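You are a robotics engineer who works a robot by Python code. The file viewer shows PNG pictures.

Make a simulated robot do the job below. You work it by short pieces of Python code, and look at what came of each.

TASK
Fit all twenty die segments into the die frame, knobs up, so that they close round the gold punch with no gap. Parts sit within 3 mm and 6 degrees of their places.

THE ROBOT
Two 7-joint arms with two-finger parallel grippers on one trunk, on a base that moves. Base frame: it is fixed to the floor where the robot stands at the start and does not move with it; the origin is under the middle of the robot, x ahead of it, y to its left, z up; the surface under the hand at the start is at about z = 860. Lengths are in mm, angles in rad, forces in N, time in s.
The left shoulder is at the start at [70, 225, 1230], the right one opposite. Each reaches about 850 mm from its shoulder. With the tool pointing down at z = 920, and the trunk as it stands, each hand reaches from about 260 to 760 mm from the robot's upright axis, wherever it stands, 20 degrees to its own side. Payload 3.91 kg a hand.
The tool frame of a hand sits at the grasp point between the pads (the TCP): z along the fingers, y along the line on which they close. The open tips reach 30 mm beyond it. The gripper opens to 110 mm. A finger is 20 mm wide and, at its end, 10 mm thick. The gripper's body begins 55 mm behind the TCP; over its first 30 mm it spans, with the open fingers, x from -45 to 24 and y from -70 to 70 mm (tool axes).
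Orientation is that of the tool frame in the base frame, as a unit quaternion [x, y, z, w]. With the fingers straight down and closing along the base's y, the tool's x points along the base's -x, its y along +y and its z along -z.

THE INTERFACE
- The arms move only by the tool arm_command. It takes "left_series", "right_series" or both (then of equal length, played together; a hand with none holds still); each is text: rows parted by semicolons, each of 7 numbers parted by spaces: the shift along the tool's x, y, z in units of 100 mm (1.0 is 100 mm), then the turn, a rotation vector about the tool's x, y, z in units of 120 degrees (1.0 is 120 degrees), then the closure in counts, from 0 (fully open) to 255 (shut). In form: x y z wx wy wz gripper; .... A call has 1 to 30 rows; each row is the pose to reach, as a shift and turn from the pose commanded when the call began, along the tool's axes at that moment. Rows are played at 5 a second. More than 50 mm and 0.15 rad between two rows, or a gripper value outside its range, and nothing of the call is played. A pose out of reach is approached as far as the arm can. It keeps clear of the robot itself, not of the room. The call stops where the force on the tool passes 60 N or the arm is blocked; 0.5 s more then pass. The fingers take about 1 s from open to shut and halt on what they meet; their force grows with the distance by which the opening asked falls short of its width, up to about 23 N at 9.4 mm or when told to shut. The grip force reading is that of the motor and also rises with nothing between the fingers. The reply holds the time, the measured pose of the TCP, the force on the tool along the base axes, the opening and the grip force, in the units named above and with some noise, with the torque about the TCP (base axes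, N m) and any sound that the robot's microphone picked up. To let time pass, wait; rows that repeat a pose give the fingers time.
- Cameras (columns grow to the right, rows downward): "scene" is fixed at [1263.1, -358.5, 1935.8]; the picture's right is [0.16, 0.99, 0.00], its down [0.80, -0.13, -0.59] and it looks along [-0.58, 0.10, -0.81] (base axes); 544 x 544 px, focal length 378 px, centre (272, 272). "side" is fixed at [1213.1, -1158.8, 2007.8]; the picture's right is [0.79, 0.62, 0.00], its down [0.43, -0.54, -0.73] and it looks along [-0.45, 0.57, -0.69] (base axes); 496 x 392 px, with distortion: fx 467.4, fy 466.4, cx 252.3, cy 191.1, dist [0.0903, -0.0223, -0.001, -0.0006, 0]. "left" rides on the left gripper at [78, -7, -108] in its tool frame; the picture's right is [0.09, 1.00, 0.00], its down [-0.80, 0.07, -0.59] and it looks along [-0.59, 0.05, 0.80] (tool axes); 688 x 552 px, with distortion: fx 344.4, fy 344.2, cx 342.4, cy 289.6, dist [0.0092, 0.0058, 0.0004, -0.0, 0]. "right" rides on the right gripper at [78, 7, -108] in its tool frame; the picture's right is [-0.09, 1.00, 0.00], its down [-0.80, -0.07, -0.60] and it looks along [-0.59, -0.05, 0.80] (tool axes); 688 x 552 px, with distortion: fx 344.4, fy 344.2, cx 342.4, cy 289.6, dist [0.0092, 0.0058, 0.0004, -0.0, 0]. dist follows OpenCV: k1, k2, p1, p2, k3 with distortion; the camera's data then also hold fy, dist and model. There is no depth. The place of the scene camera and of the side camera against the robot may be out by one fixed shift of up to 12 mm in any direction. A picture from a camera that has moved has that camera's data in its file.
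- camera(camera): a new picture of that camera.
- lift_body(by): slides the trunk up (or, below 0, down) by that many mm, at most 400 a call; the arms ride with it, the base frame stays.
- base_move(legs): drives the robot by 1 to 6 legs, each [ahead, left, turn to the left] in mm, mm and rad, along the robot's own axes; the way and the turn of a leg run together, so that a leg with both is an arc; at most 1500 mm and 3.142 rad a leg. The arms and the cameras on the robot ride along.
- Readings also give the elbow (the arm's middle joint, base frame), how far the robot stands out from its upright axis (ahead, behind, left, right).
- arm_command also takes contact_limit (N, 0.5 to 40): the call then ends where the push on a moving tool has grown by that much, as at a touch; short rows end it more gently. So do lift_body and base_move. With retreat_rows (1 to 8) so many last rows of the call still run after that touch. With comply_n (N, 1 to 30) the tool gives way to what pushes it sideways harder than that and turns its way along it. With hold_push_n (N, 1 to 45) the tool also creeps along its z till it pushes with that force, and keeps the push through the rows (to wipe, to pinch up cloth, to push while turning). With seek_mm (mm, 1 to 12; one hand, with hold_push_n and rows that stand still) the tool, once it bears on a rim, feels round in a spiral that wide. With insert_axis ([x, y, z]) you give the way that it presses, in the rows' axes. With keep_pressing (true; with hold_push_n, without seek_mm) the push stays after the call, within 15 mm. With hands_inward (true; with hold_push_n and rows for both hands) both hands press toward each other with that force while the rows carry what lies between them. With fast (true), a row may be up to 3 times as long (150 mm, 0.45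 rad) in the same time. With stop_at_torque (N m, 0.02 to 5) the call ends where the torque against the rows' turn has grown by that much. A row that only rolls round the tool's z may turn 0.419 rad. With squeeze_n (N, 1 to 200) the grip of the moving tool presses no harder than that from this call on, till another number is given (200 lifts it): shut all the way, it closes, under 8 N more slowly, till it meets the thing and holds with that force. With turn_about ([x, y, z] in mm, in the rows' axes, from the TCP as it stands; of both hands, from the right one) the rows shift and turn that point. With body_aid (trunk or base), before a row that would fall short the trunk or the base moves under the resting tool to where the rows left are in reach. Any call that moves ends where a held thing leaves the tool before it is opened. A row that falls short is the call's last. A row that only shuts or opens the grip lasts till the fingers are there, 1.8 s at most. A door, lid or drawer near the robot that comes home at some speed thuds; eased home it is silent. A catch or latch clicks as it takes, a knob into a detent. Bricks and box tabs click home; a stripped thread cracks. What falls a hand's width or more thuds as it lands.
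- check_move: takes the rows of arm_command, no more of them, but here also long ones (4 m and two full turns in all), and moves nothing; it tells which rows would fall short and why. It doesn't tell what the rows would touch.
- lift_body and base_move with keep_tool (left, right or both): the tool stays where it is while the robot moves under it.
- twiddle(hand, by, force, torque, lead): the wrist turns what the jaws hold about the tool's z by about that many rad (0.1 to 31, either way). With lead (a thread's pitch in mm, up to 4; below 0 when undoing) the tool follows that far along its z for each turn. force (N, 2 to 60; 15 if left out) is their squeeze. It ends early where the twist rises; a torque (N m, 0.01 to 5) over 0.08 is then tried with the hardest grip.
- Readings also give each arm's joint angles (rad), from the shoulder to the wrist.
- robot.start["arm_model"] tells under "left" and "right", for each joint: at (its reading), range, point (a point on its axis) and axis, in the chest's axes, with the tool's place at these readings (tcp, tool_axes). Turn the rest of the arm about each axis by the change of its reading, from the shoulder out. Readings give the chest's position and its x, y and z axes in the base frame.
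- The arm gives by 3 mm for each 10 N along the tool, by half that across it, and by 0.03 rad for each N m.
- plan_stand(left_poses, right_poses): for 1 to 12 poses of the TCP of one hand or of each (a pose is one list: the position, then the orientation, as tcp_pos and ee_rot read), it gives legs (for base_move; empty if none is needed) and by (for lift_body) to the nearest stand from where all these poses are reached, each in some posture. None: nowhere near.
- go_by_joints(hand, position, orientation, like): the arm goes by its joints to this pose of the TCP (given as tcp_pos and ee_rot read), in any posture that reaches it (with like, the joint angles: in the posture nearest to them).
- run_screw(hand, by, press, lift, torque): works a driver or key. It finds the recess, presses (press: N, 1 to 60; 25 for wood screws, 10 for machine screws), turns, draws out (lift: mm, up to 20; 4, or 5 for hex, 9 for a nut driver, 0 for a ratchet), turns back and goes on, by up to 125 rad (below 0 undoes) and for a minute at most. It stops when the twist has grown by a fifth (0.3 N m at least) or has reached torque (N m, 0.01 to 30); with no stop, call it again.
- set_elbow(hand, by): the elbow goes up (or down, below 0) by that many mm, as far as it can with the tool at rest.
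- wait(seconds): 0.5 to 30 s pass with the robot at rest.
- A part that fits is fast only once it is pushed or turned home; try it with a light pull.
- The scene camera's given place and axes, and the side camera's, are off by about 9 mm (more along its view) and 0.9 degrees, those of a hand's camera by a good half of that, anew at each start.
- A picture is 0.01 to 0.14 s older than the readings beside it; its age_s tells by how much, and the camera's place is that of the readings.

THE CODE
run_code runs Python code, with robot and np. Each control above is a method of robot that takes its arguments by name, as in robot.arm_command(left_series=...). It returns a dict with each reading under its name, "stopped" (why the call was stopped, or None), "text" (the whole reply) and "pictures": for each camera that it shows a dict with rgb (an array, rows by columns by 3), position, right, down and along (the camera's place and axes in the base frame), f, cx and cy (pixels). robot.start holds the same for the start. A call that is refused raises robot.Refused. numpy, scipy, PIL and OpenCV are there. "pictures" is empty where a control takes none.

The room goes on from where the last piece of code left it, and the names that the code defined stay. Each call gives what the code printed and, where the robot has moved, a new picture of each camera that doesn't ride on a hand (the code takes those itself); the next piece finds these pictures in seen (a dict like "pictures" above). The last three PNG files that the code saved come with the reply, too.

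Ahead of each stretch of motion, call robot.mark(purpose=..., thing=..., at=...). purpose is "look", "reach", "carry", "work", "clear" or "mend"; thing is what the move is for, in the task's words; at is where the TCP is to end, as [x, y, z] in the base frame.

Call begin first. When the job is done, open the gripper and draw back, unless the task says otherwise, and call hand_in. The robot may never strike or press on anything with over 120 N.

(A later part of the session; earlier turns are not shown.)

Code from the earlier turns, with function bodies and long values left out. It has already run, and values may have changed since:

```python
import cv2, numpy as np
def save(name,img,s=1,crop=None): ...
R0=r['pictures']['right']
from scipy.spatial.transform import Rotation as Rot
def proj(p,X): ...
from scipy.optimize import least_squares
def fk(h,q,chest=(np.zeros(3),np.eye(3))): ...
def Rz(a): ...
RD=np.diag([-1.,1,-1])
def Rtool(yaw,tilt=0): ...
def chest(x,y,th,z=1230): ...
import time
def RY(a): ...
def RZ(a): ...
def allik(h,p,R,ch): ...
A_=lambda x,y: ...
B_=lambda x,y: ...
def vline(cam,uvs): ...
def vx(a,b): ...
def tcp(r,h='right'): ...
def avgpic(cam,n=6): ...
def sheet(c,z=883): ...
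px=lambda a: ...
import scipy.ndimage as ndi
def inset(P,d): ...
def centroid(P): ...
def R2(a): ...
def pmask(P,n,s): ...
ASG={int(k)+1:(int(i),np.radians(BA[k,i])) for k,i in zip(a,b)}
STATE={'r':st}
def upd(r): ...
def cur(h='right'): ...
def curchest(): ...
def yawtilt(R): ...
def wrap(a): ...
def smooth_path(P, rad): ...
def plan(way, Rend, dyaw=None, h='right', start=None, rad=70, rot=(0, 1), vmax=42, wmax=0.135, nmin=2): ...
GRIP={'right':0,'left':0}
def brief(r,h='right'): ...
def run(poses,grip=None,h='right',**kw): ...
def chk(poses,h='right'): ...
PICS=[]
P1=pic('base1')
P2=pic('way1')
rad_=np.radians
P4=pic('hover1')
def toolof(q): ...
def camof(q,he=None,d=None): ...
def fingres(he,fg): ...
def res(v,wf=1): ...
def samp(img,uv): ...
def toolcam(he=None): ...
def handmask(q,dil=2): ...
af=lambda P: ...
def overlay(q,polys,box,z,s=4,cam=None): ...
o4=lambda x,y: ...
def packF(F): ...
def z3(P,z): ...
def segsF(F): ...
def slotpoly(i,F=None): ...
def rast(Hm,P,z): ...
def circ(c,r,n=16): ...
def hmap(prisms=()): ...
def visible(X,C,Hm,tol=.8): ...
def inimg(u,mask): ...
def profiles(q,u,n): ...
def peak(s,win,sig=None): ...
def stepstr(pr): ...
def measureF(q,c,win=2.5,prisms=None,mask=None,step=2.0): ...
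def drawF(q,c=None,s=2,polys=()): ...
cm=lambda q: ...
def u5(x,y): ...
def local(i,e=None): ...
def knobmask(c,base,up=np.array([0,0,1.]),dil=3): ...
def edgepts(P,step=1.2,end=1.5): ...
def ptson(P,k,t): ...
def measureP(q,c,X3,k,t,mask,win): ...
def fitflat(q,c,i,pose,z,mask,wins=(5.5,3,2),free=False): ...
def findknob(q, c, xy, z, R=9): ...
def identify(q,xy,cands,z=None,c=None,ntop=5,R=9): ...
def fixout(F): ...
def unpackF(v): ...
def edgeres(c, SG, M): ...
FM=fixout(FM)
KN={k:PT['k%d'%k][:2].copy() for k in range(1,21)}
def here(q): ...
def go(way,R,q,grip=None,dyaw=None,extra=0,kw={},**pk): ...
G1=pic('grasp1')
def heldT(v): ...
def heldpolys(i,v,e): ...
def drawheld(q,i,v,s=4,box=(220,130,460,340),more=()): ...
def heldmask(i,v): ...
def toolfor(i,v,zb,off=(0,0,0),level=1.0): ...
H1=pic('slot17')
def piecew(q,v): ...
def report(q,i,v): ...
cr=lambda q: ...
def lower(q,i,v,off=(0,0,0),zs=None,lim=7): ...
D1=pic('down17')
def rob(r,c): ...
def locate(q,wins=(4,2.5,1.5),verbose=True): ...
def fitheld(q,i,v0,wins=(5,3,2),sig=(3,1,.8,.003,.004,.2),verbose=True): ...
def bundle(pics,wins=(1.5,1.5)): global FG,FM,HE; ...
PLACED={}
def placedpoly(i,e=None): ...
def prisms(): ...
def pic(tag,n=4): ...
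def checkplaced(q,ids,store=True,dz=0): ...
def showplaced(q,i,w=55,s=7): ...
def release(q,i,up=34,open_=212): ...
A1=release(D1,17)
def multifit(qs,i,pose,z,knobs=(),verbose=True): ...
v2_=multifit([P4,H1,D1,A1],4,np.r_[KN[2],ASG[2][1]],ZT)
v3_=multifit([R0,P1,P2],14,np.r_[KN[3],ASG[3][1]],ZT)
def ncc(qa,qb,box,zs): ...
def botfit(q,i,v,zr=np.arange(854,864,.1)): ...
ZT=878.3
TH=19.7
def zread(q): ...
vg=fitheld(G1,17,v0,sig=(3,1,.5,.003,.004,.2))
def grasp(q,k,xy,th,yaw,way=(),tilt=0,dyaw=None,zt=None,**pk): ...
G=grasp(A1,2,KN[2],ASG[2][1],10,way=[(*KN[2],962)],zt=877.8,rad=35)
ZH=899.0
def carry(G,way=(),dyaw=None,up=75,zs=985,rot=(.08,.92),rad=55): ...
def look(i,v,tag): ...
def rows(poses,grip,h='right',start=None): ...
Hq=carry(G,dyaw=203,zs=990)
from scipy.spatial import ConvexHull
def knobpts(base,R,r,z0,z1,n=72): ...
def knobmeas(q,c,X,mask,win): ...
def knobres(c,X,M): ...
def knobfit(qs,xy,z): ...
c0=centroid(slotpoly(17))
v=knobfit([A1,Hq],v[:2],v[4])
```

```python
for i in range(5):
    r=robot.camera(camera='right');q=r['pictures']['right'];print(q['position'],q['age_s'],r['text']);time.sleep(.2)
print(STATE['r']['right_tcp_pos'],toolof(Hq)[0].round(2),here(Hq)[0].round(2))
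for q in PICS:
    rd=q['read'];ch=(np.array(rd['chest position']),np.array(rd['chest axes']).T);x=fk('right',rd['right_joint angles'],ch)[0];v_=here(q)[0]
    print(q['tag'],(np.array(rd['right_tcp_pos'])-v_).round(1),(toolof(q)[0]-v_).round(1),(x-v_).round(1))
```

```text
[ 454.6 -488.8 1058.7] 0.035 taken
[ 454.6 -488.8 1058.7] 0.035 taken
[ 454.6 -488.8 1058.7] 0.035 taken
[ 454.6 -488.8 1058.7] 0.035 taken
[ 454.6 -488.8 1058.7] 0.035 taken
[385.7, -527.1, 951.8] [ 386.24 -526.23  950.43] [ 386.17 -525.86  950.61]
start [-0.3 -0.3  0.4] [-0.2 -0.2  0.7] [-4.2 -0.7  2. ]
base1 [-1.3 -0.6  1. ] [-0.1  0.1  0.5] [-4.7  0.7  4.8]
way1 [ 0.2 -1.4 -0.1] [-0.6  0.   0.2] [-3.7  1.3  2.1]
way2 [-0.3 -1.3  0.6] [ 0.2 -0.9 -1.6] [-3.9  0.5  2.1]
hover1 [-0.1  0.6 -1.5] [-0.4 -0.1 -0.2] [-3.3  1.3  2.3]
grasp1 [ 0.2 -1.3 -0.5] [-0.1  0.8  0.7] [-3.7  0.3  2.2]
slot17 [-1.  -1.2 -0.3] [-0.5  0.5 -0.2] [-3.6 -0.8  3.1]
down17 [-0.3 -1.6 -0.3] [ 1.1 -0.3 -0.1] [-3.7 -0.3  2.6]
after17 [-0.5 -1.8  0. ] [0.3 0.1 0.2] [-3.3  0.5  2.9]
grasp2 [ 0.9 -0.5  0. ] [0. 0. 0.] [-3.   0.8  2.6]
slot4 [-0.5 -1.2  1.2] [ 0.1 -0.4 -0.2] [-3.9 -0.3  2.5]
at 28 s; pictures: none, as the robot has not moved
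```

```python
ZT=878.55;TH=19.6;INS=0.28;KR=6.14;KH=15.6;YC=-.2
def zread(q):
    rd=q['read'];ch=(np.array(rd['chest position']),np.array(rd['chest axes']).T)
    return (rd['right_tcp_pos'][2]+toolof(q)[0][2]+fk('right',rd['right_joint angles'],ch)[0][2]-2.5)/3
def heldpolys(i,v,e):
    t,R=heldT(v);P=local(i,e);return [z3(P,0)@R.T+t,z3(local(i,.5),-TH)@R.T+t,z3(circ((0,0),KR,24),KH)@R.T+t]
def fitheld(qs,i,v0,wins=(5,3,2),sig=(3,.1,.35,.003,.004,.02),verbose=True,init=None):
    qs=qs if isinstance(qs,list) else [qs]
    c=toolcam();v=np.r_[v0 if init is None else init,[INS]*len(qs)];hm=handmask(qs[0],2);k0,t0=edgepts(local(i),.8)
    P=local(i);e=np.roll(P,-1,0)-P;N=np.c_[e[:,1],-e[:,0]]*np.sign(np.sum(P[:,0]*np.roll(P[:,1],-1)-P[:,1]*np.roll(P[:,0],-1)));N/=np.linalg.norm(N,axis=1)[:,None]
    kp=lambda v:knobpts(*heldT(v),KR,.35,KH)
    for win in wins:
        t,R=heldT(v);km=knobmask(c,t,R[:,2],2);X=heldpolys(i,v,INS);cl=R.T@(c['position']-t)
        face=((cl[:2]-P)*N).sum(1)>25;top=np.zeros((552,688),np.uint8);cv2.fillPoly(top,[np.round(proj(c,X[0])).astype(np.int32)],1);top=ndi.binary_dilation(top,iterations=3);b=face[k0];Ms=[]
        for q in qs:
            K=knobmeas(q,c,kp(v),np.zeros_like(hm),min(win,4));ok=np.abs(K[4][:,1])>.75
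            Ms.append([measureP(q,c,X[0],k0,t0,hm|km,win),measureP(q,c,X[1],k0[b],t0[b],hm|km|top,win),[a[ok] for a in K]])
        cc=max(1.2,win*.6)
        def parts(v):
            o=[]
            for n,M in enumerate(Ms):
                X=heldpolys(i,v,v[6+n]);o.append([((proj(c,ptson(x,m[0],m[1]))-m[2])*m[3]).sum(1) for x,m in zip(X[:2],M[:2])]+[knobres(c,kp(v),M[2])])
            return o
        f=lambda v:np.concatenate([rob(e/.35,cc)*w for o in parts(v) for e,w in zip(o,(.5,.2,.7))]+[(v[:6]-v0)/sig*1.5,(v[6:]-INS)/.15])
        s=least_squares(f,v,max_nfev=20,x_scale=[1,1,1,.01,.01,.01]+[1]*len(qs));v=s.x
    if verbose:
        o=parts(v);print('held xyz',v[:3].round(2),'rx ry th',np.degrees(v[3:6]).round(2),'ins',v[6:].round(2),'n',[len(a) for a in o[0]],'err',[round(float(np.abs(a[0]).mean()),2) for a in o],'knob near/far px',[(round(float(np.median(a[2][M[2][4][:,1]<0])),2),round(float(np.median(a[2][M[2][4][:,1]>0])),2)) for a,M in zip(o,Ms)])
    return v[:6]
print(zread(G1),zread(G))
v01=np.array([-.5,YC,zread(G1)-ZT,0,0,vg[5]])
for qs in (G1,H1,[G1,H1]): vv=fitheld(qs,17,v01)
locate(D1);report(D1,17,vv)
v02=np.array([-.5,YC,zread(G)-ZT,0,0,rad_(146.7)])
for qs in (G,Hq,[G,Hq]): vv=fitheld(qs,4,v02)
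locate(Hq);report(Hq,4,vv)
save('a.png',np.hstack([drawheld(G,4,vv,7,(290,180,410,305)),drawheld(Hq,4,vv,7,(290,180,410,305))]))
```

```text
912.6626912352966 912.2211820948442
held xyz [-0.88 -0.2  34.1 ] rx ry th [  0.01   0.   -14.34] ins [0.33] n [124, 44, 19] err [0.23] knob near/far px [(nan, 0.4)]
held xyz [-0.77 -0.16 34.07] rx ry th [ -0.01   0.03 -14.19] ins [0.25] n [124, 59, 15] err [0.41] knob near/far px [(-0.46, 0.11)]
held xyz [-0.82 -0.17 34.08] rx ry th [  0.01   0.03 -14.27] ins [0.34 0.24] n [124, 43, 19] err [0.27, 0.41] knob near/far px [(nan, 0.29), (-0.49, 0.18)]
frame d [-1.09  0.3   0.09] [-0.5  1.4 -0.1] sd [0.05 0.03 0.07] n [201, 146, 110, 40, 58] err 0.09
off top [1.24 0.33] bottom [1.22 0.38] zb 870.11 rot [ 0.16  0.06 -0.06]
held xyz [-0.69 -0.12 33.54] rx ry th [  0.04   0.05 146.37] ins [0.37] n [68, 30, 26] err [0.33] knob near/far px [(-0.59, -0.15)]
held xyz [-0.57 -0.16 33.55] rx ry th [  0.03   0.02 147.15] ins [0.17] n [70, 47, 19] err [0.35] knob near/far px [(nan, -0.05)]
held xyz [-0.54 -0.14 33.43] rx ry th [  0.05   0.07 146.6 ] ins [0.36 0.12] n [68, 30, 26] err [0.38, 0.4] knob near/far px [(-0.43, -0.26), (nan, 0.04)]
frame d [-0.07  0.37  0.17] [0.6 0.1 0.1] sd [0.04 0.04 0.05] n [275, 161, 170, 95, 62] err 0.11
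off top [ 2.14 -0.62] bottom [ 2.24 -0.61] zb 897.57 rot [ 0.04 -0.3   0.16]
at 28 s; pictures: a.png
```

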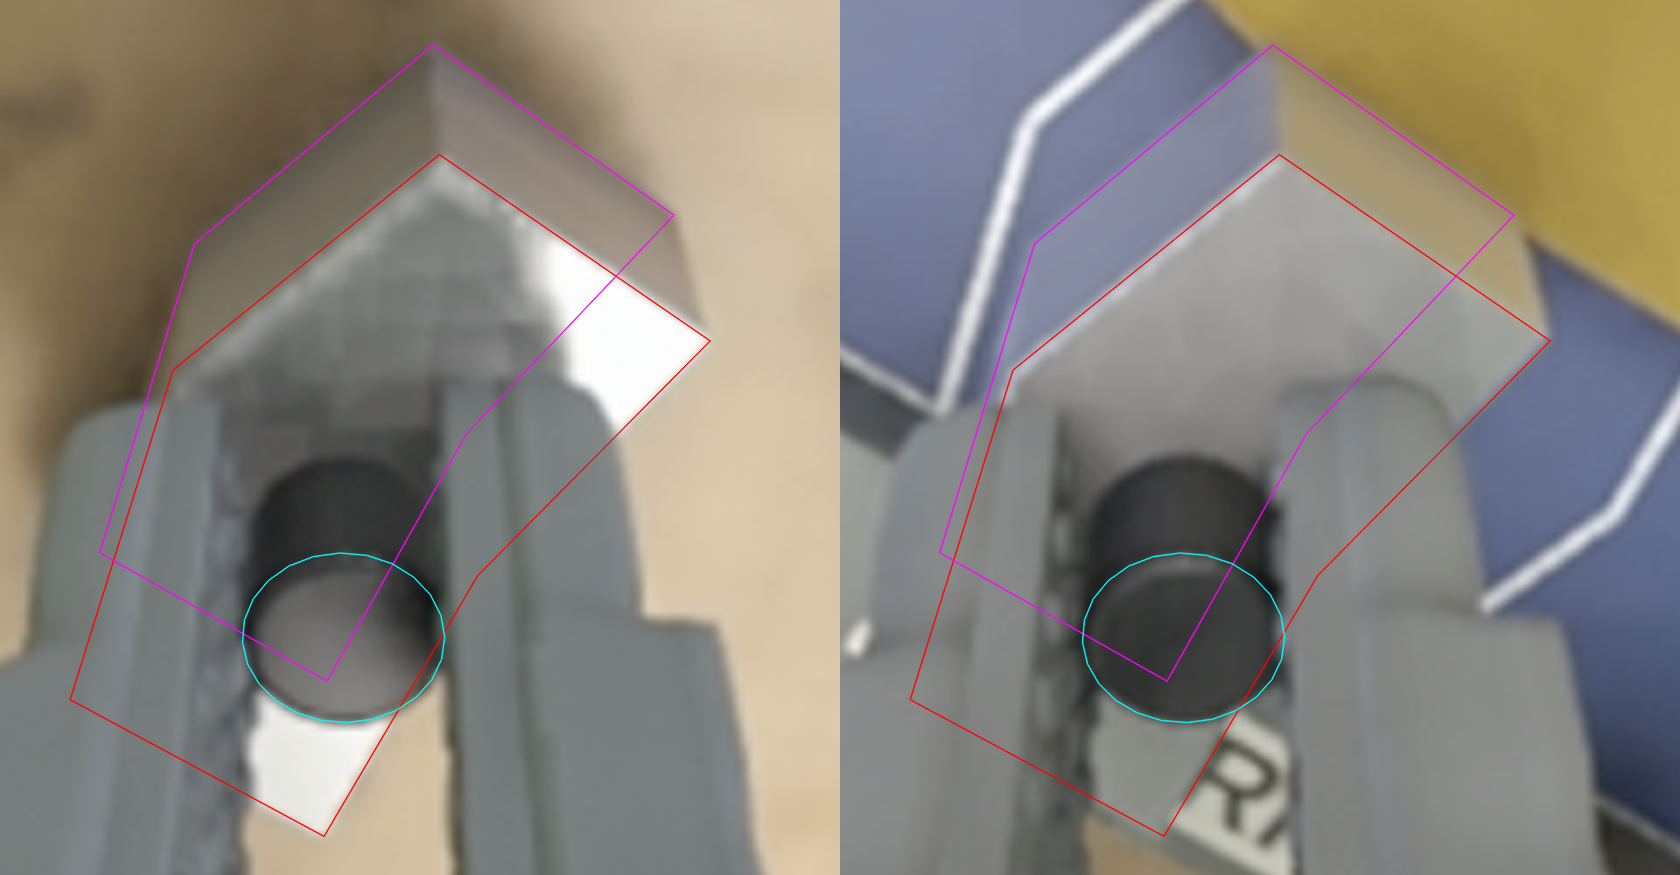

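```python
def look(i,v,tag,refit=None):
    Hq=pic(tag);Hq['held']=heldmask(i,v);Hq['slot']=i;locate(Hq)
    if refit is not None: v=fitheld([refit,Hq],i,refit['v0'],wins=(3,2),init=v);v1=fitheld(Hq,i,refit['v0'],wins=(4,2),init=v)
    Hq['v']=v;Hq['rep']=report(Hq,i,v);return Hq
def align(q,zb,off=(0,0,0)):
    i,v=q['slot'],q['v'];r=upd(robot.arm_command(right_series=rows([toolfor(i,v,zb,off)],255,start=here(q))));brief(r);return look(i,v,'al%d'%i)
def lower(q,off=(0,0,0),lim=6):
    i,v=q['slot'],q['v'];zf=FM['Z'][0];zb=report(q,i,v)[1]
    zs=[z for z in (897,893.5,889.5,884.5,879.5,875,zf+1.5,zf-.3,zf-1.6) if z<zb-1.5]
    zs=[zb-.5]+zs
    r=upd(robot.arm_command(right_series=rows([toolfor(i,v,z,off) for z in zs],255,start=here(q)),contact_limit=lim));brief(r)
    D=look(i,v,'down%d'%i);B,zb,w=D['rep'];c=cm(D);P,Rw=piecew(D,v);d=P-c['position'];Pf=P+d*(zf+TH-P[2])/d[2]
    D['offf']=Pf[:2]-centroid(slotpoly(i));print('if on the floor: off',D['offf'].round(2),'dz %.2f'%(zb-zf));return D
Hq['v']=vv;G['v0']=v02
Aq=align(Hq,896.6)
if np.linalg.norm(Aq['rep'][0])<1.0:
    Dq=lower(Aq);save('a.png',drawheld(Dq,4,vv,7,(270,170,430,310)))
```

```text
t 28.9 stop None p [ 384.1 -525.6  950.4] yaw -146.5 tilt 0.2 F [0.8, -0.3, -2.6] gap 12.3 22.9 q [-0.03  2.29 -0.56  2.21 -0.7   0.27 -1.59] el [ 172. -538. 1416.]
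frame d [0.14 1.08 0.74] [ 0.9 -0.7 -1.3] sd [0.04 0.04 0.05] n [271, 157, 173, 92, 62] err 0.11
off top [0.36 0.58] bottom [0.46 0.59] zb 896.33 rot [ 0.03 -0.28  0.13]
off top [0.36 0.58] bottom [0.46 0.59] zb 896.33 rot [ 0.03 -0.28  0.13]
t 31.1 stop None p [ 384.1 -526.1  923.5] yaw -146.8 tilt -0.4 F [-2.1, -0.9, 2.0] gap 12.3 22.7 q [-0.11  2.22 -0.54  2.18 -0.69  0.2  -1.6 ] el [ 187. -548. 1402.]
frame d [ 0.18  0.47 -0.52] [ 0.5 -0.4 -0.5] sd [0.03 0.03 0.04] n [212, 100, 160, 58, 52] err 0.13
off top [ 0.06 -0.34] bottom [ 0.01 -0.41] zb 871.00 rot [-0.22  0.13 -0.22]
if on the floor: off [ 0.03 -0.35] dz 0.04
at 31 s; pictures: scene, side, a.png
```

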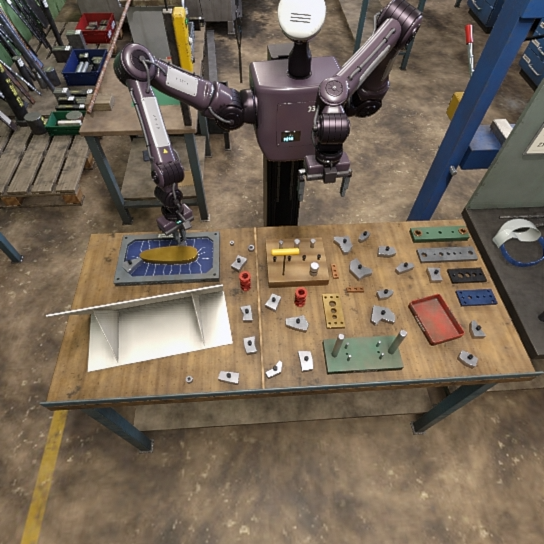

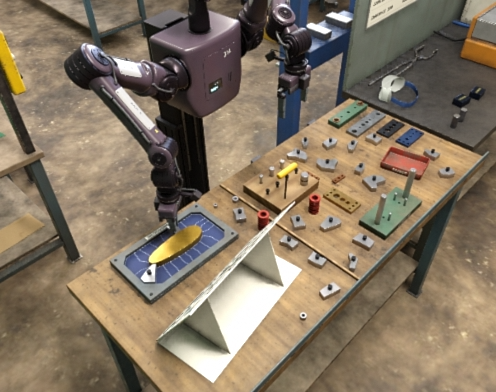

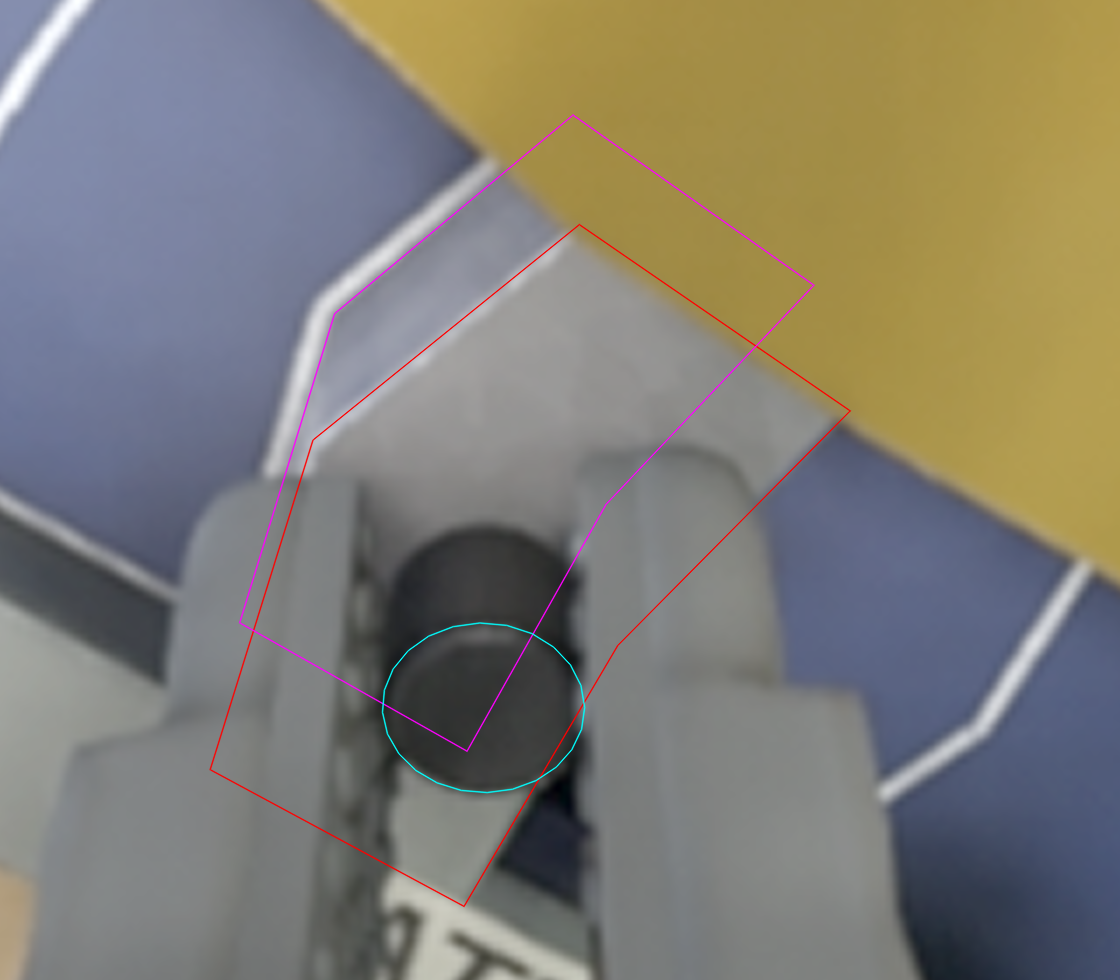

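```python
def release(q,up=34,open_=212,shift=(0,0)):
    i=q['slot'];p,R=here(q);robot.mark(purpose='clear',thing='die segment',at=(p+[0,0,up]).round(1).tolist())
    ps=[(p,R)]+[(p+[0,0,z],R) for z in (5,17,29,up)]
    r=upd(robot.arm_command(right_series=rows(ps,open_,start=(p,R))));GRIP['right']=open_;brief(r);PLACED[i]=np.r_[q['offf'],q['rep'][2][2]]
    q2=pic('after%d'%i);locate(q2);checkplaced(q2,[i]+[j for j in((i-1)%20,(i+1)%20) if j in PLACED]);return q2
def grasp(q,k,xy,th,yaw,way=(),tilt=0,dyaw=None,**pk):
    i=ASG[k][0];R=Rtool(rad_(yaw),rad_(tilt))
    t_=abs(rad_(tilt));kc=np.r_[xy,ZT+10];dz=30-(10-4.8-10*np.sin(t_))/np.cos(t_);p=kc-R[:,2]*dz
    robot.mark(purpose='reach',thing='die segment',at=p.round(1).tolist())
    pk.setdefault('vmax',42 if len(way) else 25)
    if dyaw is not None: d0=wrap(rad_(yaw)-yawtilt(here(q)[1])[0]);dyaw=d0+2*np.pi*np.round((rad_(dyaw)-d0)/(2*np.pi))
    r=go(list(way)+[p],R,q,grip=lambda n:np.linspace(GRIP['right'],186,n+1)[1:] if not len(way) else np.r_[np.linspace(GRIP['right'],186,4)[1:],np.full(max(n-3,0),186)][:n],extra=255,dyaw=dyaw,**pk)
    if r is None:return
    G=pic('grasp%d'%k);RG=Rot.from_matrix([toolof(G)[1],tcp(r)[1]]).mean().as_matrix()
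    t=R.T@(np.r_[xy,ZT]-np.r_[p[:2],zread(G)]);t[1]=YC;Rh=RG.T@Rz(th);up=Rh[:,2];tl=np.array([0,np.arctan2(-up[0],-up[2])]);Rt=Rot.from_rotvec([*tl,0]).as_matrix();M=(Rt@RD).T@Rh
    v0=np.r_[t,tl,np.arctan2(M[1,0],M[0,0])];print('prior',t.round(2),np.degrees(v0[3:]).round(2))
    v=fitheld(G,i,v0,wins=(5.5,3,2));G['held']=heldmask(i,v);G['v']=v;G['v0']=v0;G['slot']=i
    return G
A2=release(Dq)
KN[3]=np.array([498.3,-337.1]);ASG[3]=(14,rad_(150.39))
G=grasp(A2,3,KN[3],ASG[3][1],190,way=[(*KN[3],968)],rad=35)
save('a.png',np.hstack([showplaced(A2,4),drawheld(G,14,G['v'],5,(270,166,440,320))]))
```

```text
t 33.7 stop None p [ 383.9 -526.1  957.2] yaw -146.8 tilt -0.5 F [-0.2, -0.2, -0.3] gap 18.3 0.1 q [-0.02  2.3  -0.55  2.21 -0.72  0.29 -1.58] el [ 170. -537. 1419.]
frame d [ 0.89  0.64 -1.14] [ 1.3 -0.4 -0.4] sd [0.05 0.05 0.05] n [260, 173, 180, 104, 76] err 0.11
placed 4 off [-0.49 -0.07] turn 0.33 err 0.25 vis 0.76
t 36.4 stop None p [ 498.4 -338.4  913.1] yaw -170.2 tilt 0.1 F [0.9, 0.4, -0.2] gap 12.4 22.9 q [-0.87  2.42  0.47  2.06 -0.83  0.19 -0.61] el [ 340. -496. 1365.]
prior [ 0.   -0.2  34.87] [  0.    -0.13 -39.38]
held xyz [ 0.39 -0.14 34.74] rx ry th [  0.04  -0.06 -39.4 ] ins [0.44] n [123, 96, 20] err [0.19] knob near/far px [(-0.38, -0.09)]
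at 36 s; pictures: scene, side, a.png
```

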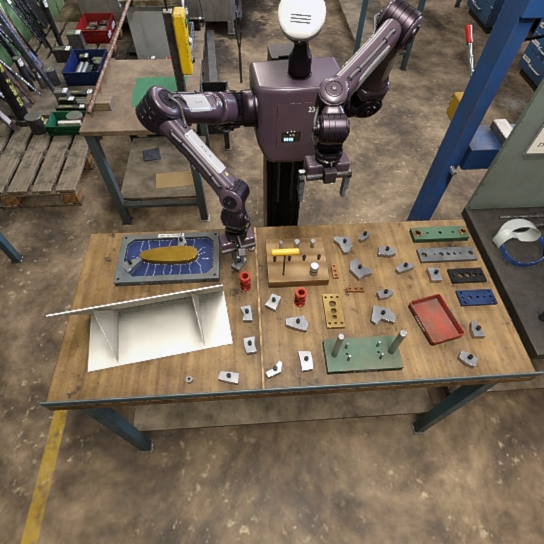

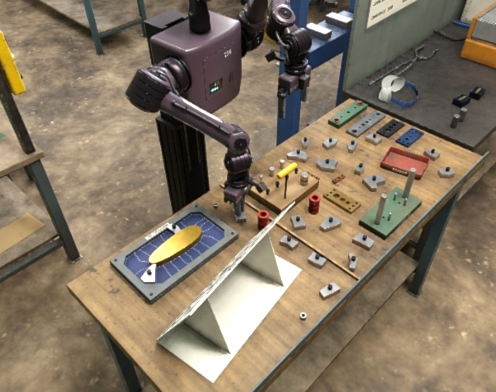

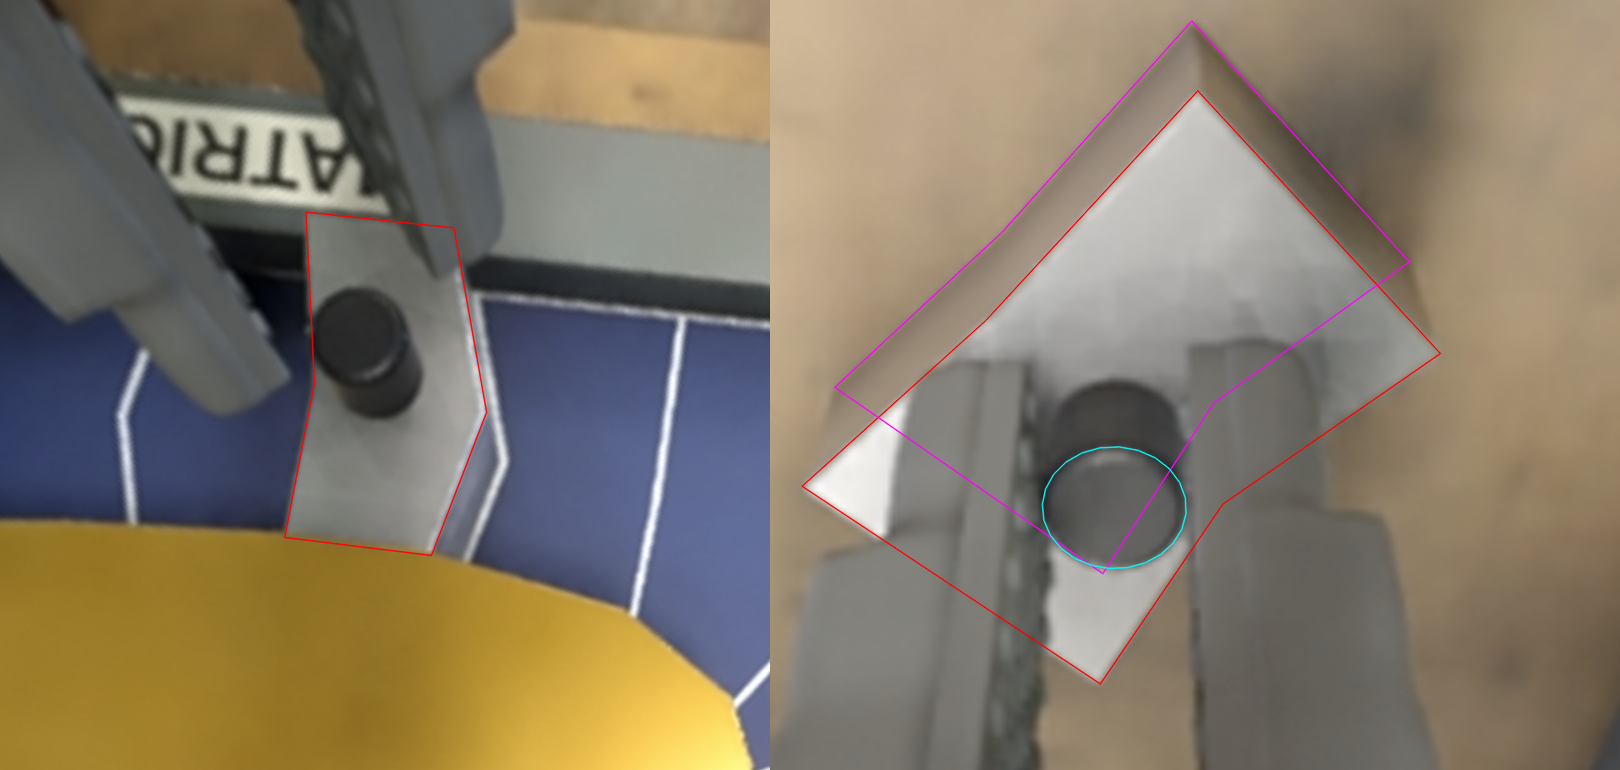

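```python
def punchmask(c,dil=3):
    m=np.zeros((552,688),np.uint8);X=np.vstack([z3(inset(FM['IN'],FM['Z'][3]),z) for z in (FM['Z'][2],FM['Z'][0]+TH+1)]);u=proj(c,X)
    if np.abs(u).max()<5000: cv2.fillConvexPoly(m,cv2.convexHull(np.round(u).astype(np.int32)),1)
    return ndi.binary_dilation(m,iterations=dil)
OBS={}
def checkplaced(q,ids,store=True):
    c=cm(q);zt=FM['Z'][0]+TH;m0=handmask(q,2)|(q['held'] if 'held' in q else False);km={j:knobmask(c,np.r_[centroid(slotpoly(j))+PLACED[j][:2],zt],dil=2) for j in PLACED}
    for i in ids:
        c0=centroid(slotpoly(i));xy=c0+PLACED[i][:2];m=m0.copy()
        for j in PLACED:
            if j!=i and np.linalg.norm(centroid(slotpoly(j))-c['position'][:2])<np.linalg.norm(c0-c['position'][:2]): m|=km[j]
        mk=lambda xy:knobpts(np.r_[xy,zt],np.eye(3),KR,.35,KH)
        if not inimg(proj(c,mk(xy)),np.zeros_like(m)).all(): continue
        for win in (3,2,1.5):
            M=knobmeas(q,c,mk(xy),m,win)
            if len(M[0])<25:break
            s=least_squares(lambda a:np.r_[rob(knobres(c,knobpts(np.r_[a[:2],zt],np.eye(3),KR+a[2],.35,KH),M),.4),a[2]/.1],np.r_[xy,0]);xy=s.x[:2]
        if len(M[0])<25:continue
        m=m0|punchmask(c)
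        for j in km: m|=km[j]
        v,err,fr=fitflat(q,c,i,np.r_[xy,PLACED[i][2]],zt,m,(1.5,1.2))
        print('placed',i,'knob',(xy-c0).round(2),'n',len(M[0]),'e %.2f'%np.abs(s.fun).mean(),'| outline',(v[:2]-c0).round(2),'turn %.2f err %.2f vis %.2f'%(np.degrees(v[2]),err,fr))
        if store and len(M[0])>55: PLACED[i]=np.r_[xy-c0,PLACED[i][2]]
PLACED[4]=np.r_[Dq['offf'],Dq['rep'][2][2]];checkplaced(A2,[4]);checkplaced(A1,[17])
def carry(G,way=(),dyaw=None,up=75,zs=985,rot=(.08,.92),rad=55,off=(0,0,0),q=None):
    q=G if q is None else q;i,v=G['slot'],G['v'];pt,Rt=toolfor(i,v,ZH,off);p,R=here(q)
    robot.mark(purpose='carry',thing='die segment',at=toolfor(i,v,FM['Z'][0])[0].round(1).tolist())
    if dyaw is not None:
        d0=wrap(yawtilt(Rt)[0]-yawtilt(R)[0]);dyaw=d0+2*np.pi*np.round((rad_(dyaw)-d0)/(2*np.pi))
    W=([p+[0,0,up]] if up else [])+list(way)+[[*pt[:2],max(zs,pt[2]+25)],pt]
    r=go(W,Rt,q,dyaw=dyaw,rot=rot,rad=rad)
    if r is None:return
    return look(i,v,'slot%d'%i,refit=G)
ZH=899.5
Hq=carry(G,dyaw=-150)
checkplaced(Hq,[17,4],store=False)
save('a.png',drawheld(Hq,14,Hq['v'],6,(250,150,450,320)));save('b.png',drawF(Hq)[:800])
```

```text
placed 4 knob [ 0.06 -0.14] n 69 e 0.25 | outline [ 0.38 -0.15] turn -0.15 err 0.17 vis 0.60
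placed 17 knob [0.87 0.31] n 73 e 0.19 | outline [0.94 0.31] turn 0.22 err 0.14 vis 0.72
t 41.5 stop None p [ 487.4 -607.6  953.1] yaw 39.5 tilt 0.1 F [0.7, -0.8, -2.6] gap 12.3 23.1 q [-0.46  1.92  0.1   1.61 -1.18  0.29  1.08] el [ 212. -590. 1315.]
frame d [ 0.21  0.35 -0.48] [ 0.8 -1.  -1.1] sd [0.05 0.04 0.05] n [206, 136, 174, 75, 73] err 0.13
held xyz [ 0.35 -0.11 34.81] rx ry th [  0.05  -0.08 -39.3 ] ins [0.43 0.55] n [123, 96, 20] err [0.19, 0.35] knob near/far px [(-0.36, -0.09), (nan, 0.15)]
held xyz [ 0.28 -0.12 34.94] rx ry th [  0.03  -0.14 -39.26] ins [0.54] n [121, 91, 19] err [0.37] knob near/far px [(nan, 0.09)]
off top [1.7 0.2] bottom [1.64 0.24] zb 897.60 rot [0.13 0.17 0.17]
placed 17 knob [0.77 0.35] n 68 e 0.25 | outline [0.67 0.57] turn -0.10 err 0.32 vis 0.70
placed 4 knob [-0.01  0.08] n 83 e 0.28 | outline [ 0.08 -0.17] turn -0.08 err 0.09 vis 0.73
at 41 s; pictures: scene, side, a.png, b.png
```

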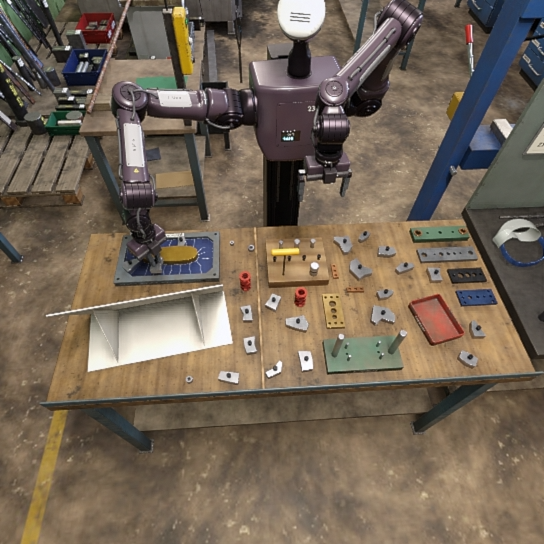

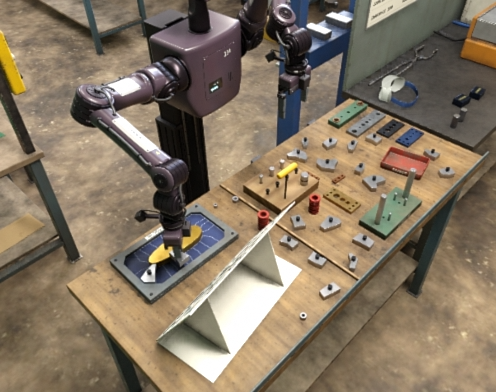

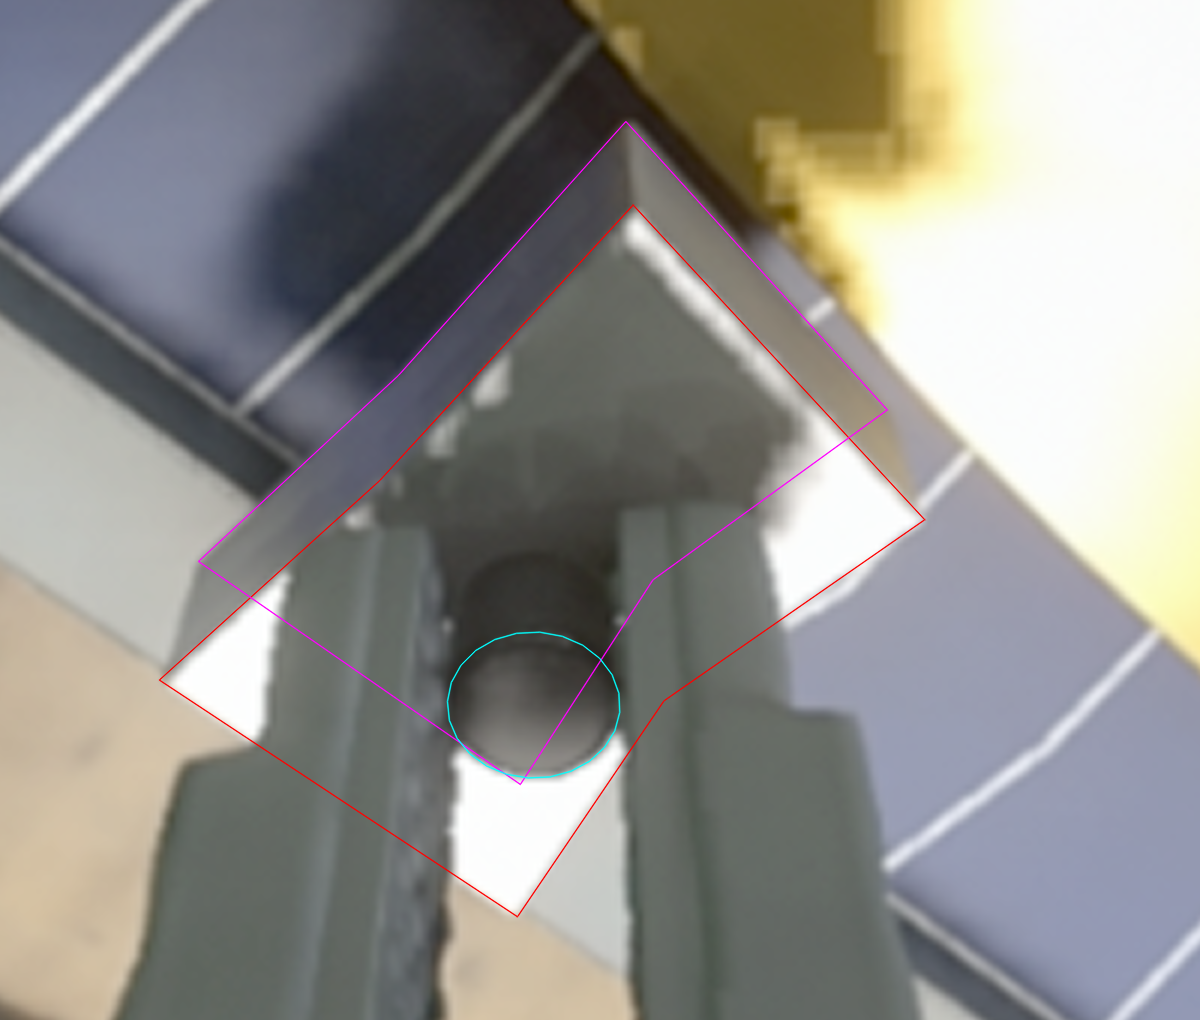

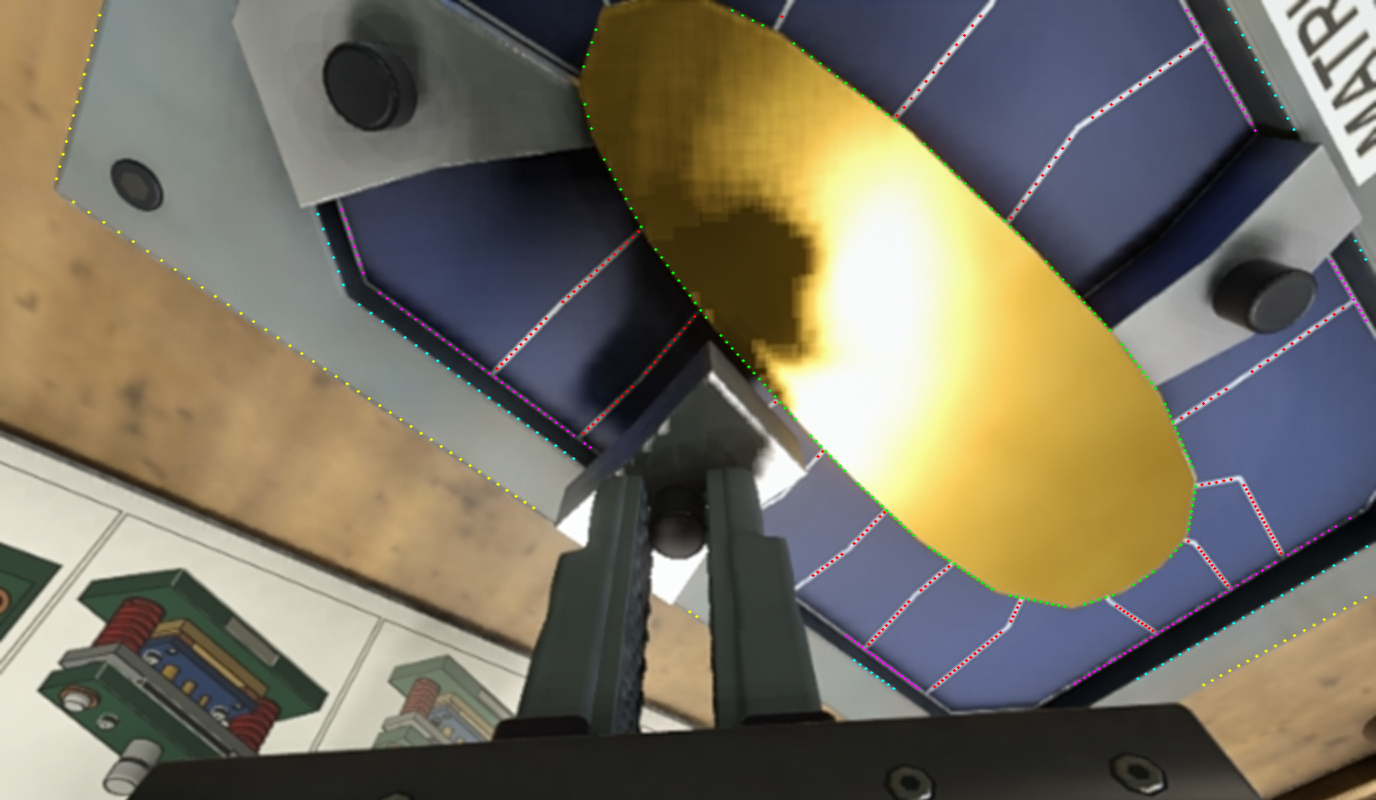

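```python
def lower(q,off=(0,0,0),lim=6):
    i,v=q['slot'],q['v'];zf=FM['Z'][0];zb=q['rep'][1]
    zs=[zb-.4]+([zb-1.2] if zb<898.5 else [])+[z for z in (897,893.5,889.5,884.5,879.5,875,zf+1.5,zf-.3,zf-1.5) if z<zb-1.8]
    r=upd(robot.arm_command(right_series=rows([toolfor(i,v,z,off) for z in zs],255,start=here(q)),contact_limit=lim));brief(r)
    D=look(i,v,'down%d'%i);B,zb,w=D['rep'];c=cm(D);P,Rw=piecew(D,v);d=P-c['position'];Pf=P+d*(zf+TH-P[2])/d[2]
    D['offf']=Pf[:2]-centroid(slotpoly(i));D['seated']=abs(zb-zf)<1.6 and r['stopped'] is None or abs(zb-zf)<1.2;print('if on the floor: off',D['offf'].round(2),'dz %.2f'%(zb-zf),D['seated']);return D
Dq=lower(Hq);save('a.png',drawheld(Dq,14,Dq['v'],7,(260,170,430,310)))
```

```text
t 43.7 stop None p [ 487.2 -608.3  927.5] yaw 39.5 tilt 0.2 F [0.9, -2.0, 1.3] gap 12.3 22.7 q [-0.53  1.9   0.11  1.62 -1.11  0.26  1.09] el [ 215. -588. 1305.]
frame d [-1.11  0.24 -0.22] [-0.4 -1.4 -1.6] sd [0.04 0.04 0.05] n [142, 76, 159, 44, 54] err 0.14
off top [-0.44 -0.54] bottom [-0.4  -0.67] zb 871.36 rot [-0.37 -0.14  0.21]
if on the floor: off [-0.25 -0.42] dz 0.41 True
at 44 s; pictures: scene, side, a.png
```

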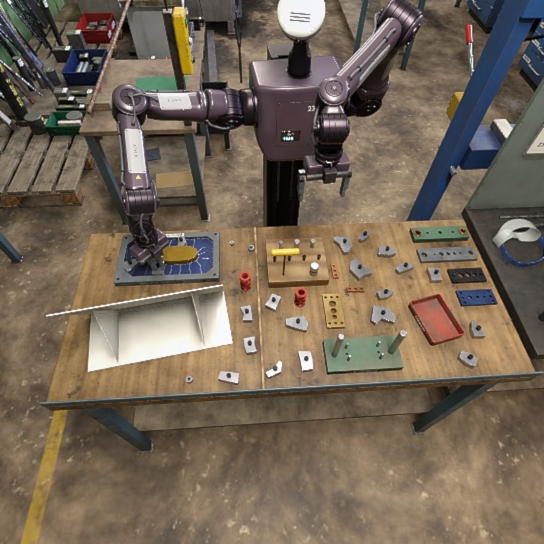

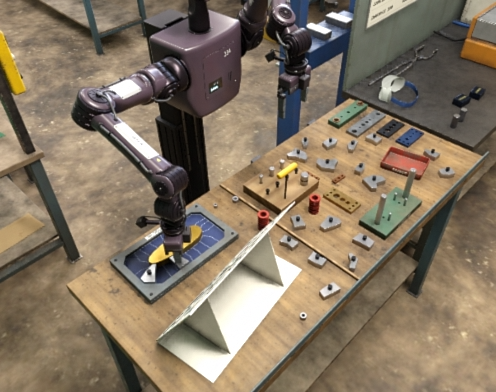

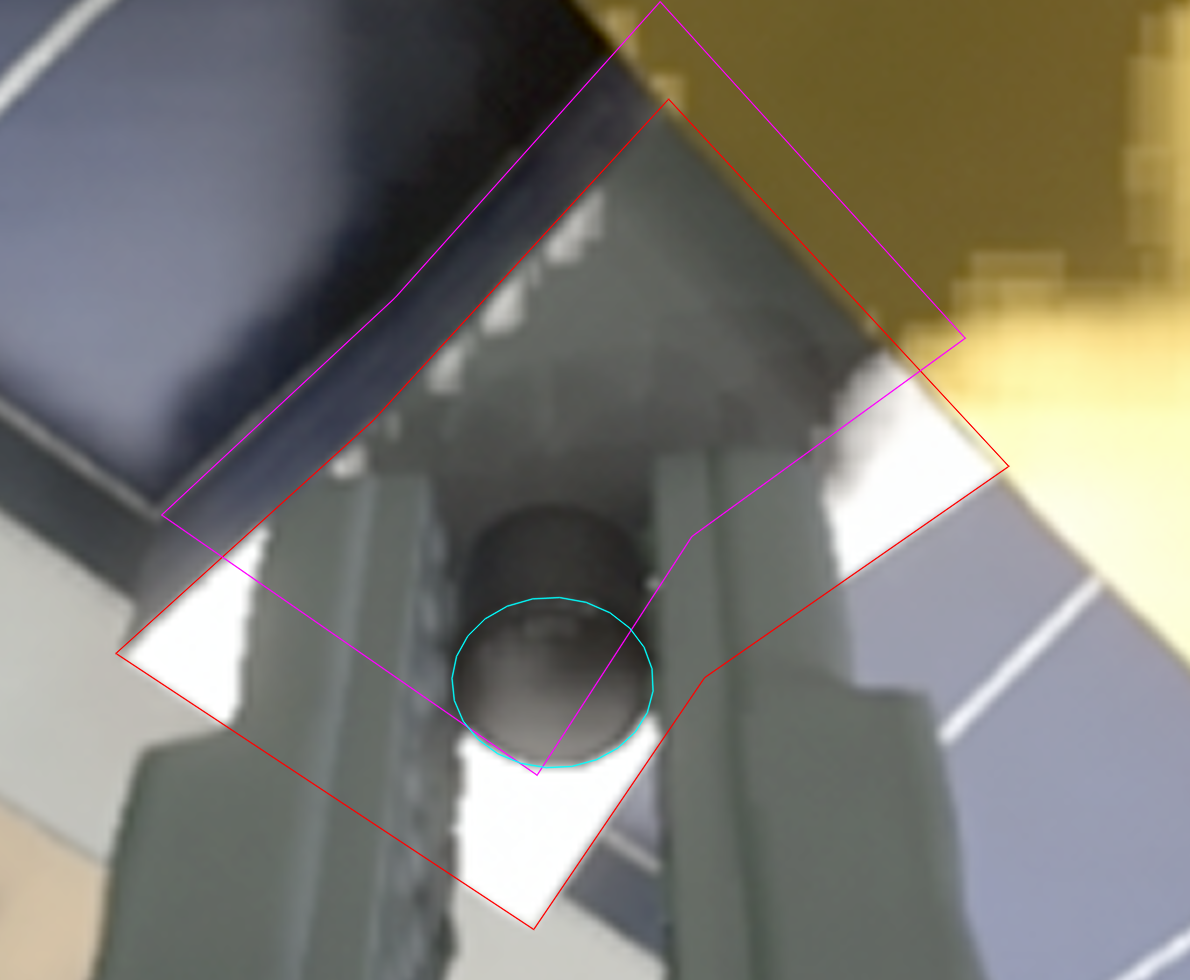

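```python
def release(q,up=34,open_=212,to=None,unload=.9):
    i=q['slot'];p,R=here(q);robot.mark(purpose='clear',thing='die segment',at=(p+[0,0,up]).round(1).tolist());s=(p.copy(),R.copy())
    ps=[];gs=[];o=np.r_[q['offf'],q['rep'][2][2]]
    if to is not None:
        p=p+np.r_[np.array(to[:2])-o[:2],unload];R=Rz(to[2]-o[2])@R;o=np.array(to,float);ps=[(p,R)];gs=[255]
    ps+=[(p,R)]+[(p+[0,0,z],R) for z in (5,17,29,up)];gs+=[open_]*5
    r=upd(robot.arm_command(right_series=rows(ps,gs,start=s)));GRIP['right']=open_;brief(r);PLACED[i]=o
    q2=pic('after%d'%i);locate(q2);checkplaced(q2,[i]+[j for j in((i-1)%20,(i+1)%20) if j in PLACED]);return q2
A3=release(Dq,to=(0,0,0))
save('a.png',showplaced(A3,14))
# park poses for the left hand
ch=chest(0,0,0);ql=np.array(STATE['r']['left_joint angles'])
for P in [(250,120,1330),(270,130,1280),(280,160,1250),(300,200,1220),(260,220,1280),(300,120,1250)]:
    Q,mg=allik('left',P,RD,ch)
    if len(Q):
        j=np.argmin(np.abs(Q-ql)[:,:6].sum(1)-3*mg);print(P,Q[j].round(2),mg[j].round(2),fk('left',Q[j],ch)[2][3].round())
    else: print(P,'none')
    p,R=cur('left');b=STATE['r']['robot x, y, heading'];print('  ',chk(plan([np.array(P)+[b[0],b[1],0]],R,h='left'),'left'))
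```

```text
t 46.4 stop None p [ 484.6 -606.8  959.9] yaw 39.0 tilt 0.1 F [0.6, 0.4, -0.4] gap 18.4 0.1 q [-0.4   1.9   0.08  1.63 -1.21  0.28  1.08] el [ 205. -591. 1315.]
frame d [ 0.29 -0.35  0.17] [ 0.1 -1.4  0. ] sd [0.05 0.05 0.05] n [191, 155, 178, 86, 92] err 0.14
placed 14 knob [0.1  0.58] n 76 e 0.26 | outline [0.27 0.62] turn -0.24 err 0.12 vis 0.63
(250, 120, 1330) none
   left hand would fall short: row 4, 5, 6, 7, 8 (row 4: joint 1, 7 at its end (1 is at the shoulder); short by 39.0 mm and 0.0 rad; the last pose is in reach with the trunk moved by -50.0 mm; with body_aid the robot looks for a place from which the rows are in reach)
(270, 130, 1280) [-0.05  2.54  1.12  2.15 -1.4   1.27  2.93] 0.02 [  87.  382. 1487.]
   left hand would fall short: row 4, 5, 6, 7, 8 (row 4: joint 1, 7 at its end (1 is at the shoulder); short by 19.0 mm and 0.0 rad; another posture of the arm reaches the last pose; with body_aid the robot looks for a place from which the rows are in reach)
(280, 160, 1250) [ 0.12  2.53  0.83  2.27 -1.14  1.24  2.98] 0.04 [  47.  388. 1483.]
   left hand would fall short: row 4, 5, 6, 7, 8 (row 4: joint 1, 7 at its end (1 is at the shoulder); short by 22.0 mm and 0.0 rad; another posture of the arm reaches the last pose; with body_aid the robot looks for a place from which the rows are in reach)
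(300, 200, 1220) [ 0.18  2.53  0.6   2.32 -1.06  1.14  2.88] 0.04 [  36.  391. 1480.]
   left hand would fall short: row 4, 5, 6, 7, 8 (row 4: joint 1, 7 at its end (1 is at the shoulder); short by 30.0 mm and 0.0 rad; another posture of the arm reaches the last pose; with body_aid the robot looks for a place from which the rows are in reach)
(260, 220, 1280) [ 0.32  2.54  0.64  2.23 -1.45  1.33  2.51] 0.01 [   1.  387. 1476.]
   left hand would fall short: row 4, 5, 6, 7, 8, 9 (row 4: joint 1, 7 at its end (1 is at the shoulder); short by 42.0 mm and 0.0 rad; another posture of the arm reaches the last pose; with body_aid the robot looks for a place from which the rows are in reach)
(300, 120, 1250) [ 2.83  0.62 -1.88  2.14 -1.46  1.09  2.98] 0.01 [ 148.  386. 1472.]
   left hand would fall short: row 4, 5, 6, 7 (row 4: joint 1, 7 at its end (1 is at the shoulder); short by 16.0 mm and 0.0 rad; another posture of the arm reaches the last pose; with body_aid the robot looks for a place from which the rows are in reach)
at 46 s; pictures: scene, side, a.png
```

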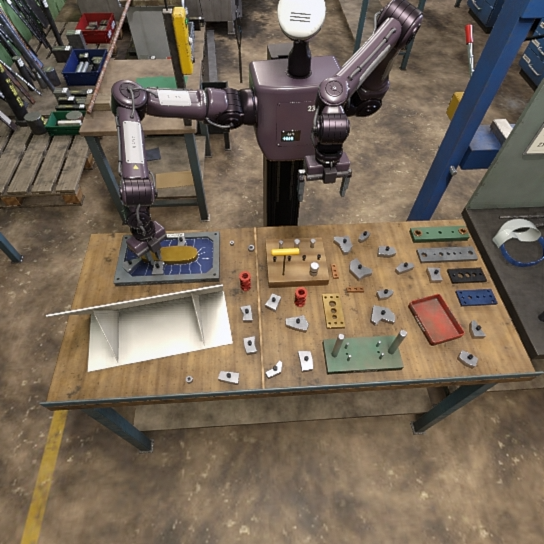

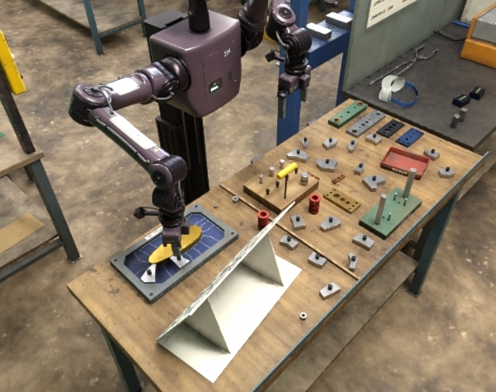

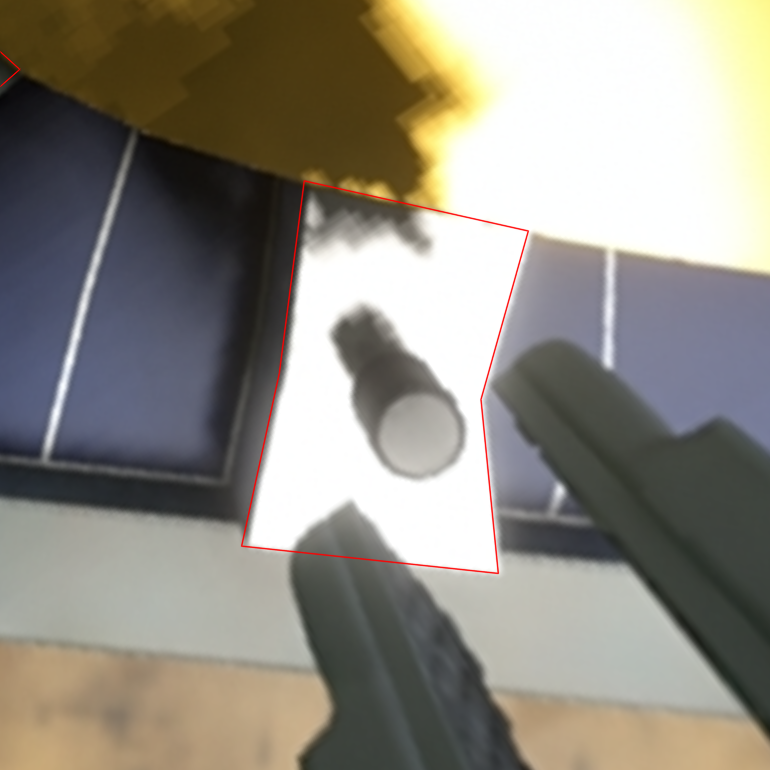

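```python
robot.mark(purpose='reach',thing='die segment',at=[949,278,913])
p,R=here(A3)
r=go([p+[0,20,70],(478,-420,1095)],Rtool(rad_(115)),A3,grip=186,rot=(.1,1))
Q1=pic('raised');locate(Q1)
r=upd(robot.base_move(legs=[[77,103.5,.35]]));brief(r);print(r['robot x, y, heading'],r['left_tcp_pos'])
Q2=pic('drive1');save('a.png',Q2['rgb'],2)
```

```text
t 49.7 stop None p [ 477.8 -422.5 1096.4] yaw 115.1 tilt -0.0 F [-0.8, -0.3, 0.1] gap 29.2 0.4 q [-0.16  2.33  0.22  2.1  -1.14  0.63  0.38] el [ 203. -519. 1435.]
frame d [ 0.11 -0.13 -0.02] [ 0.3 -0.8 -0.3] sd [0.16 0.16 0.16] n [150, 125, 65, 109, 153] err 0.14
t 51.6 stop None p [ 628.1 -147.9 1096.5] yaw 135.2 tilt -0.1 F [-0.6, 0.5, 0.5] gap 29.2 0.0 q [-0.16  2.33  0.22  2.1  -1.13  0.63  0.39] el [ 400. -334. 1433.]
[138.5, 34.5, 0.352] [557.0, 178.4, 1199.1]
at 52 s; pictures: scene, side, a.png
```

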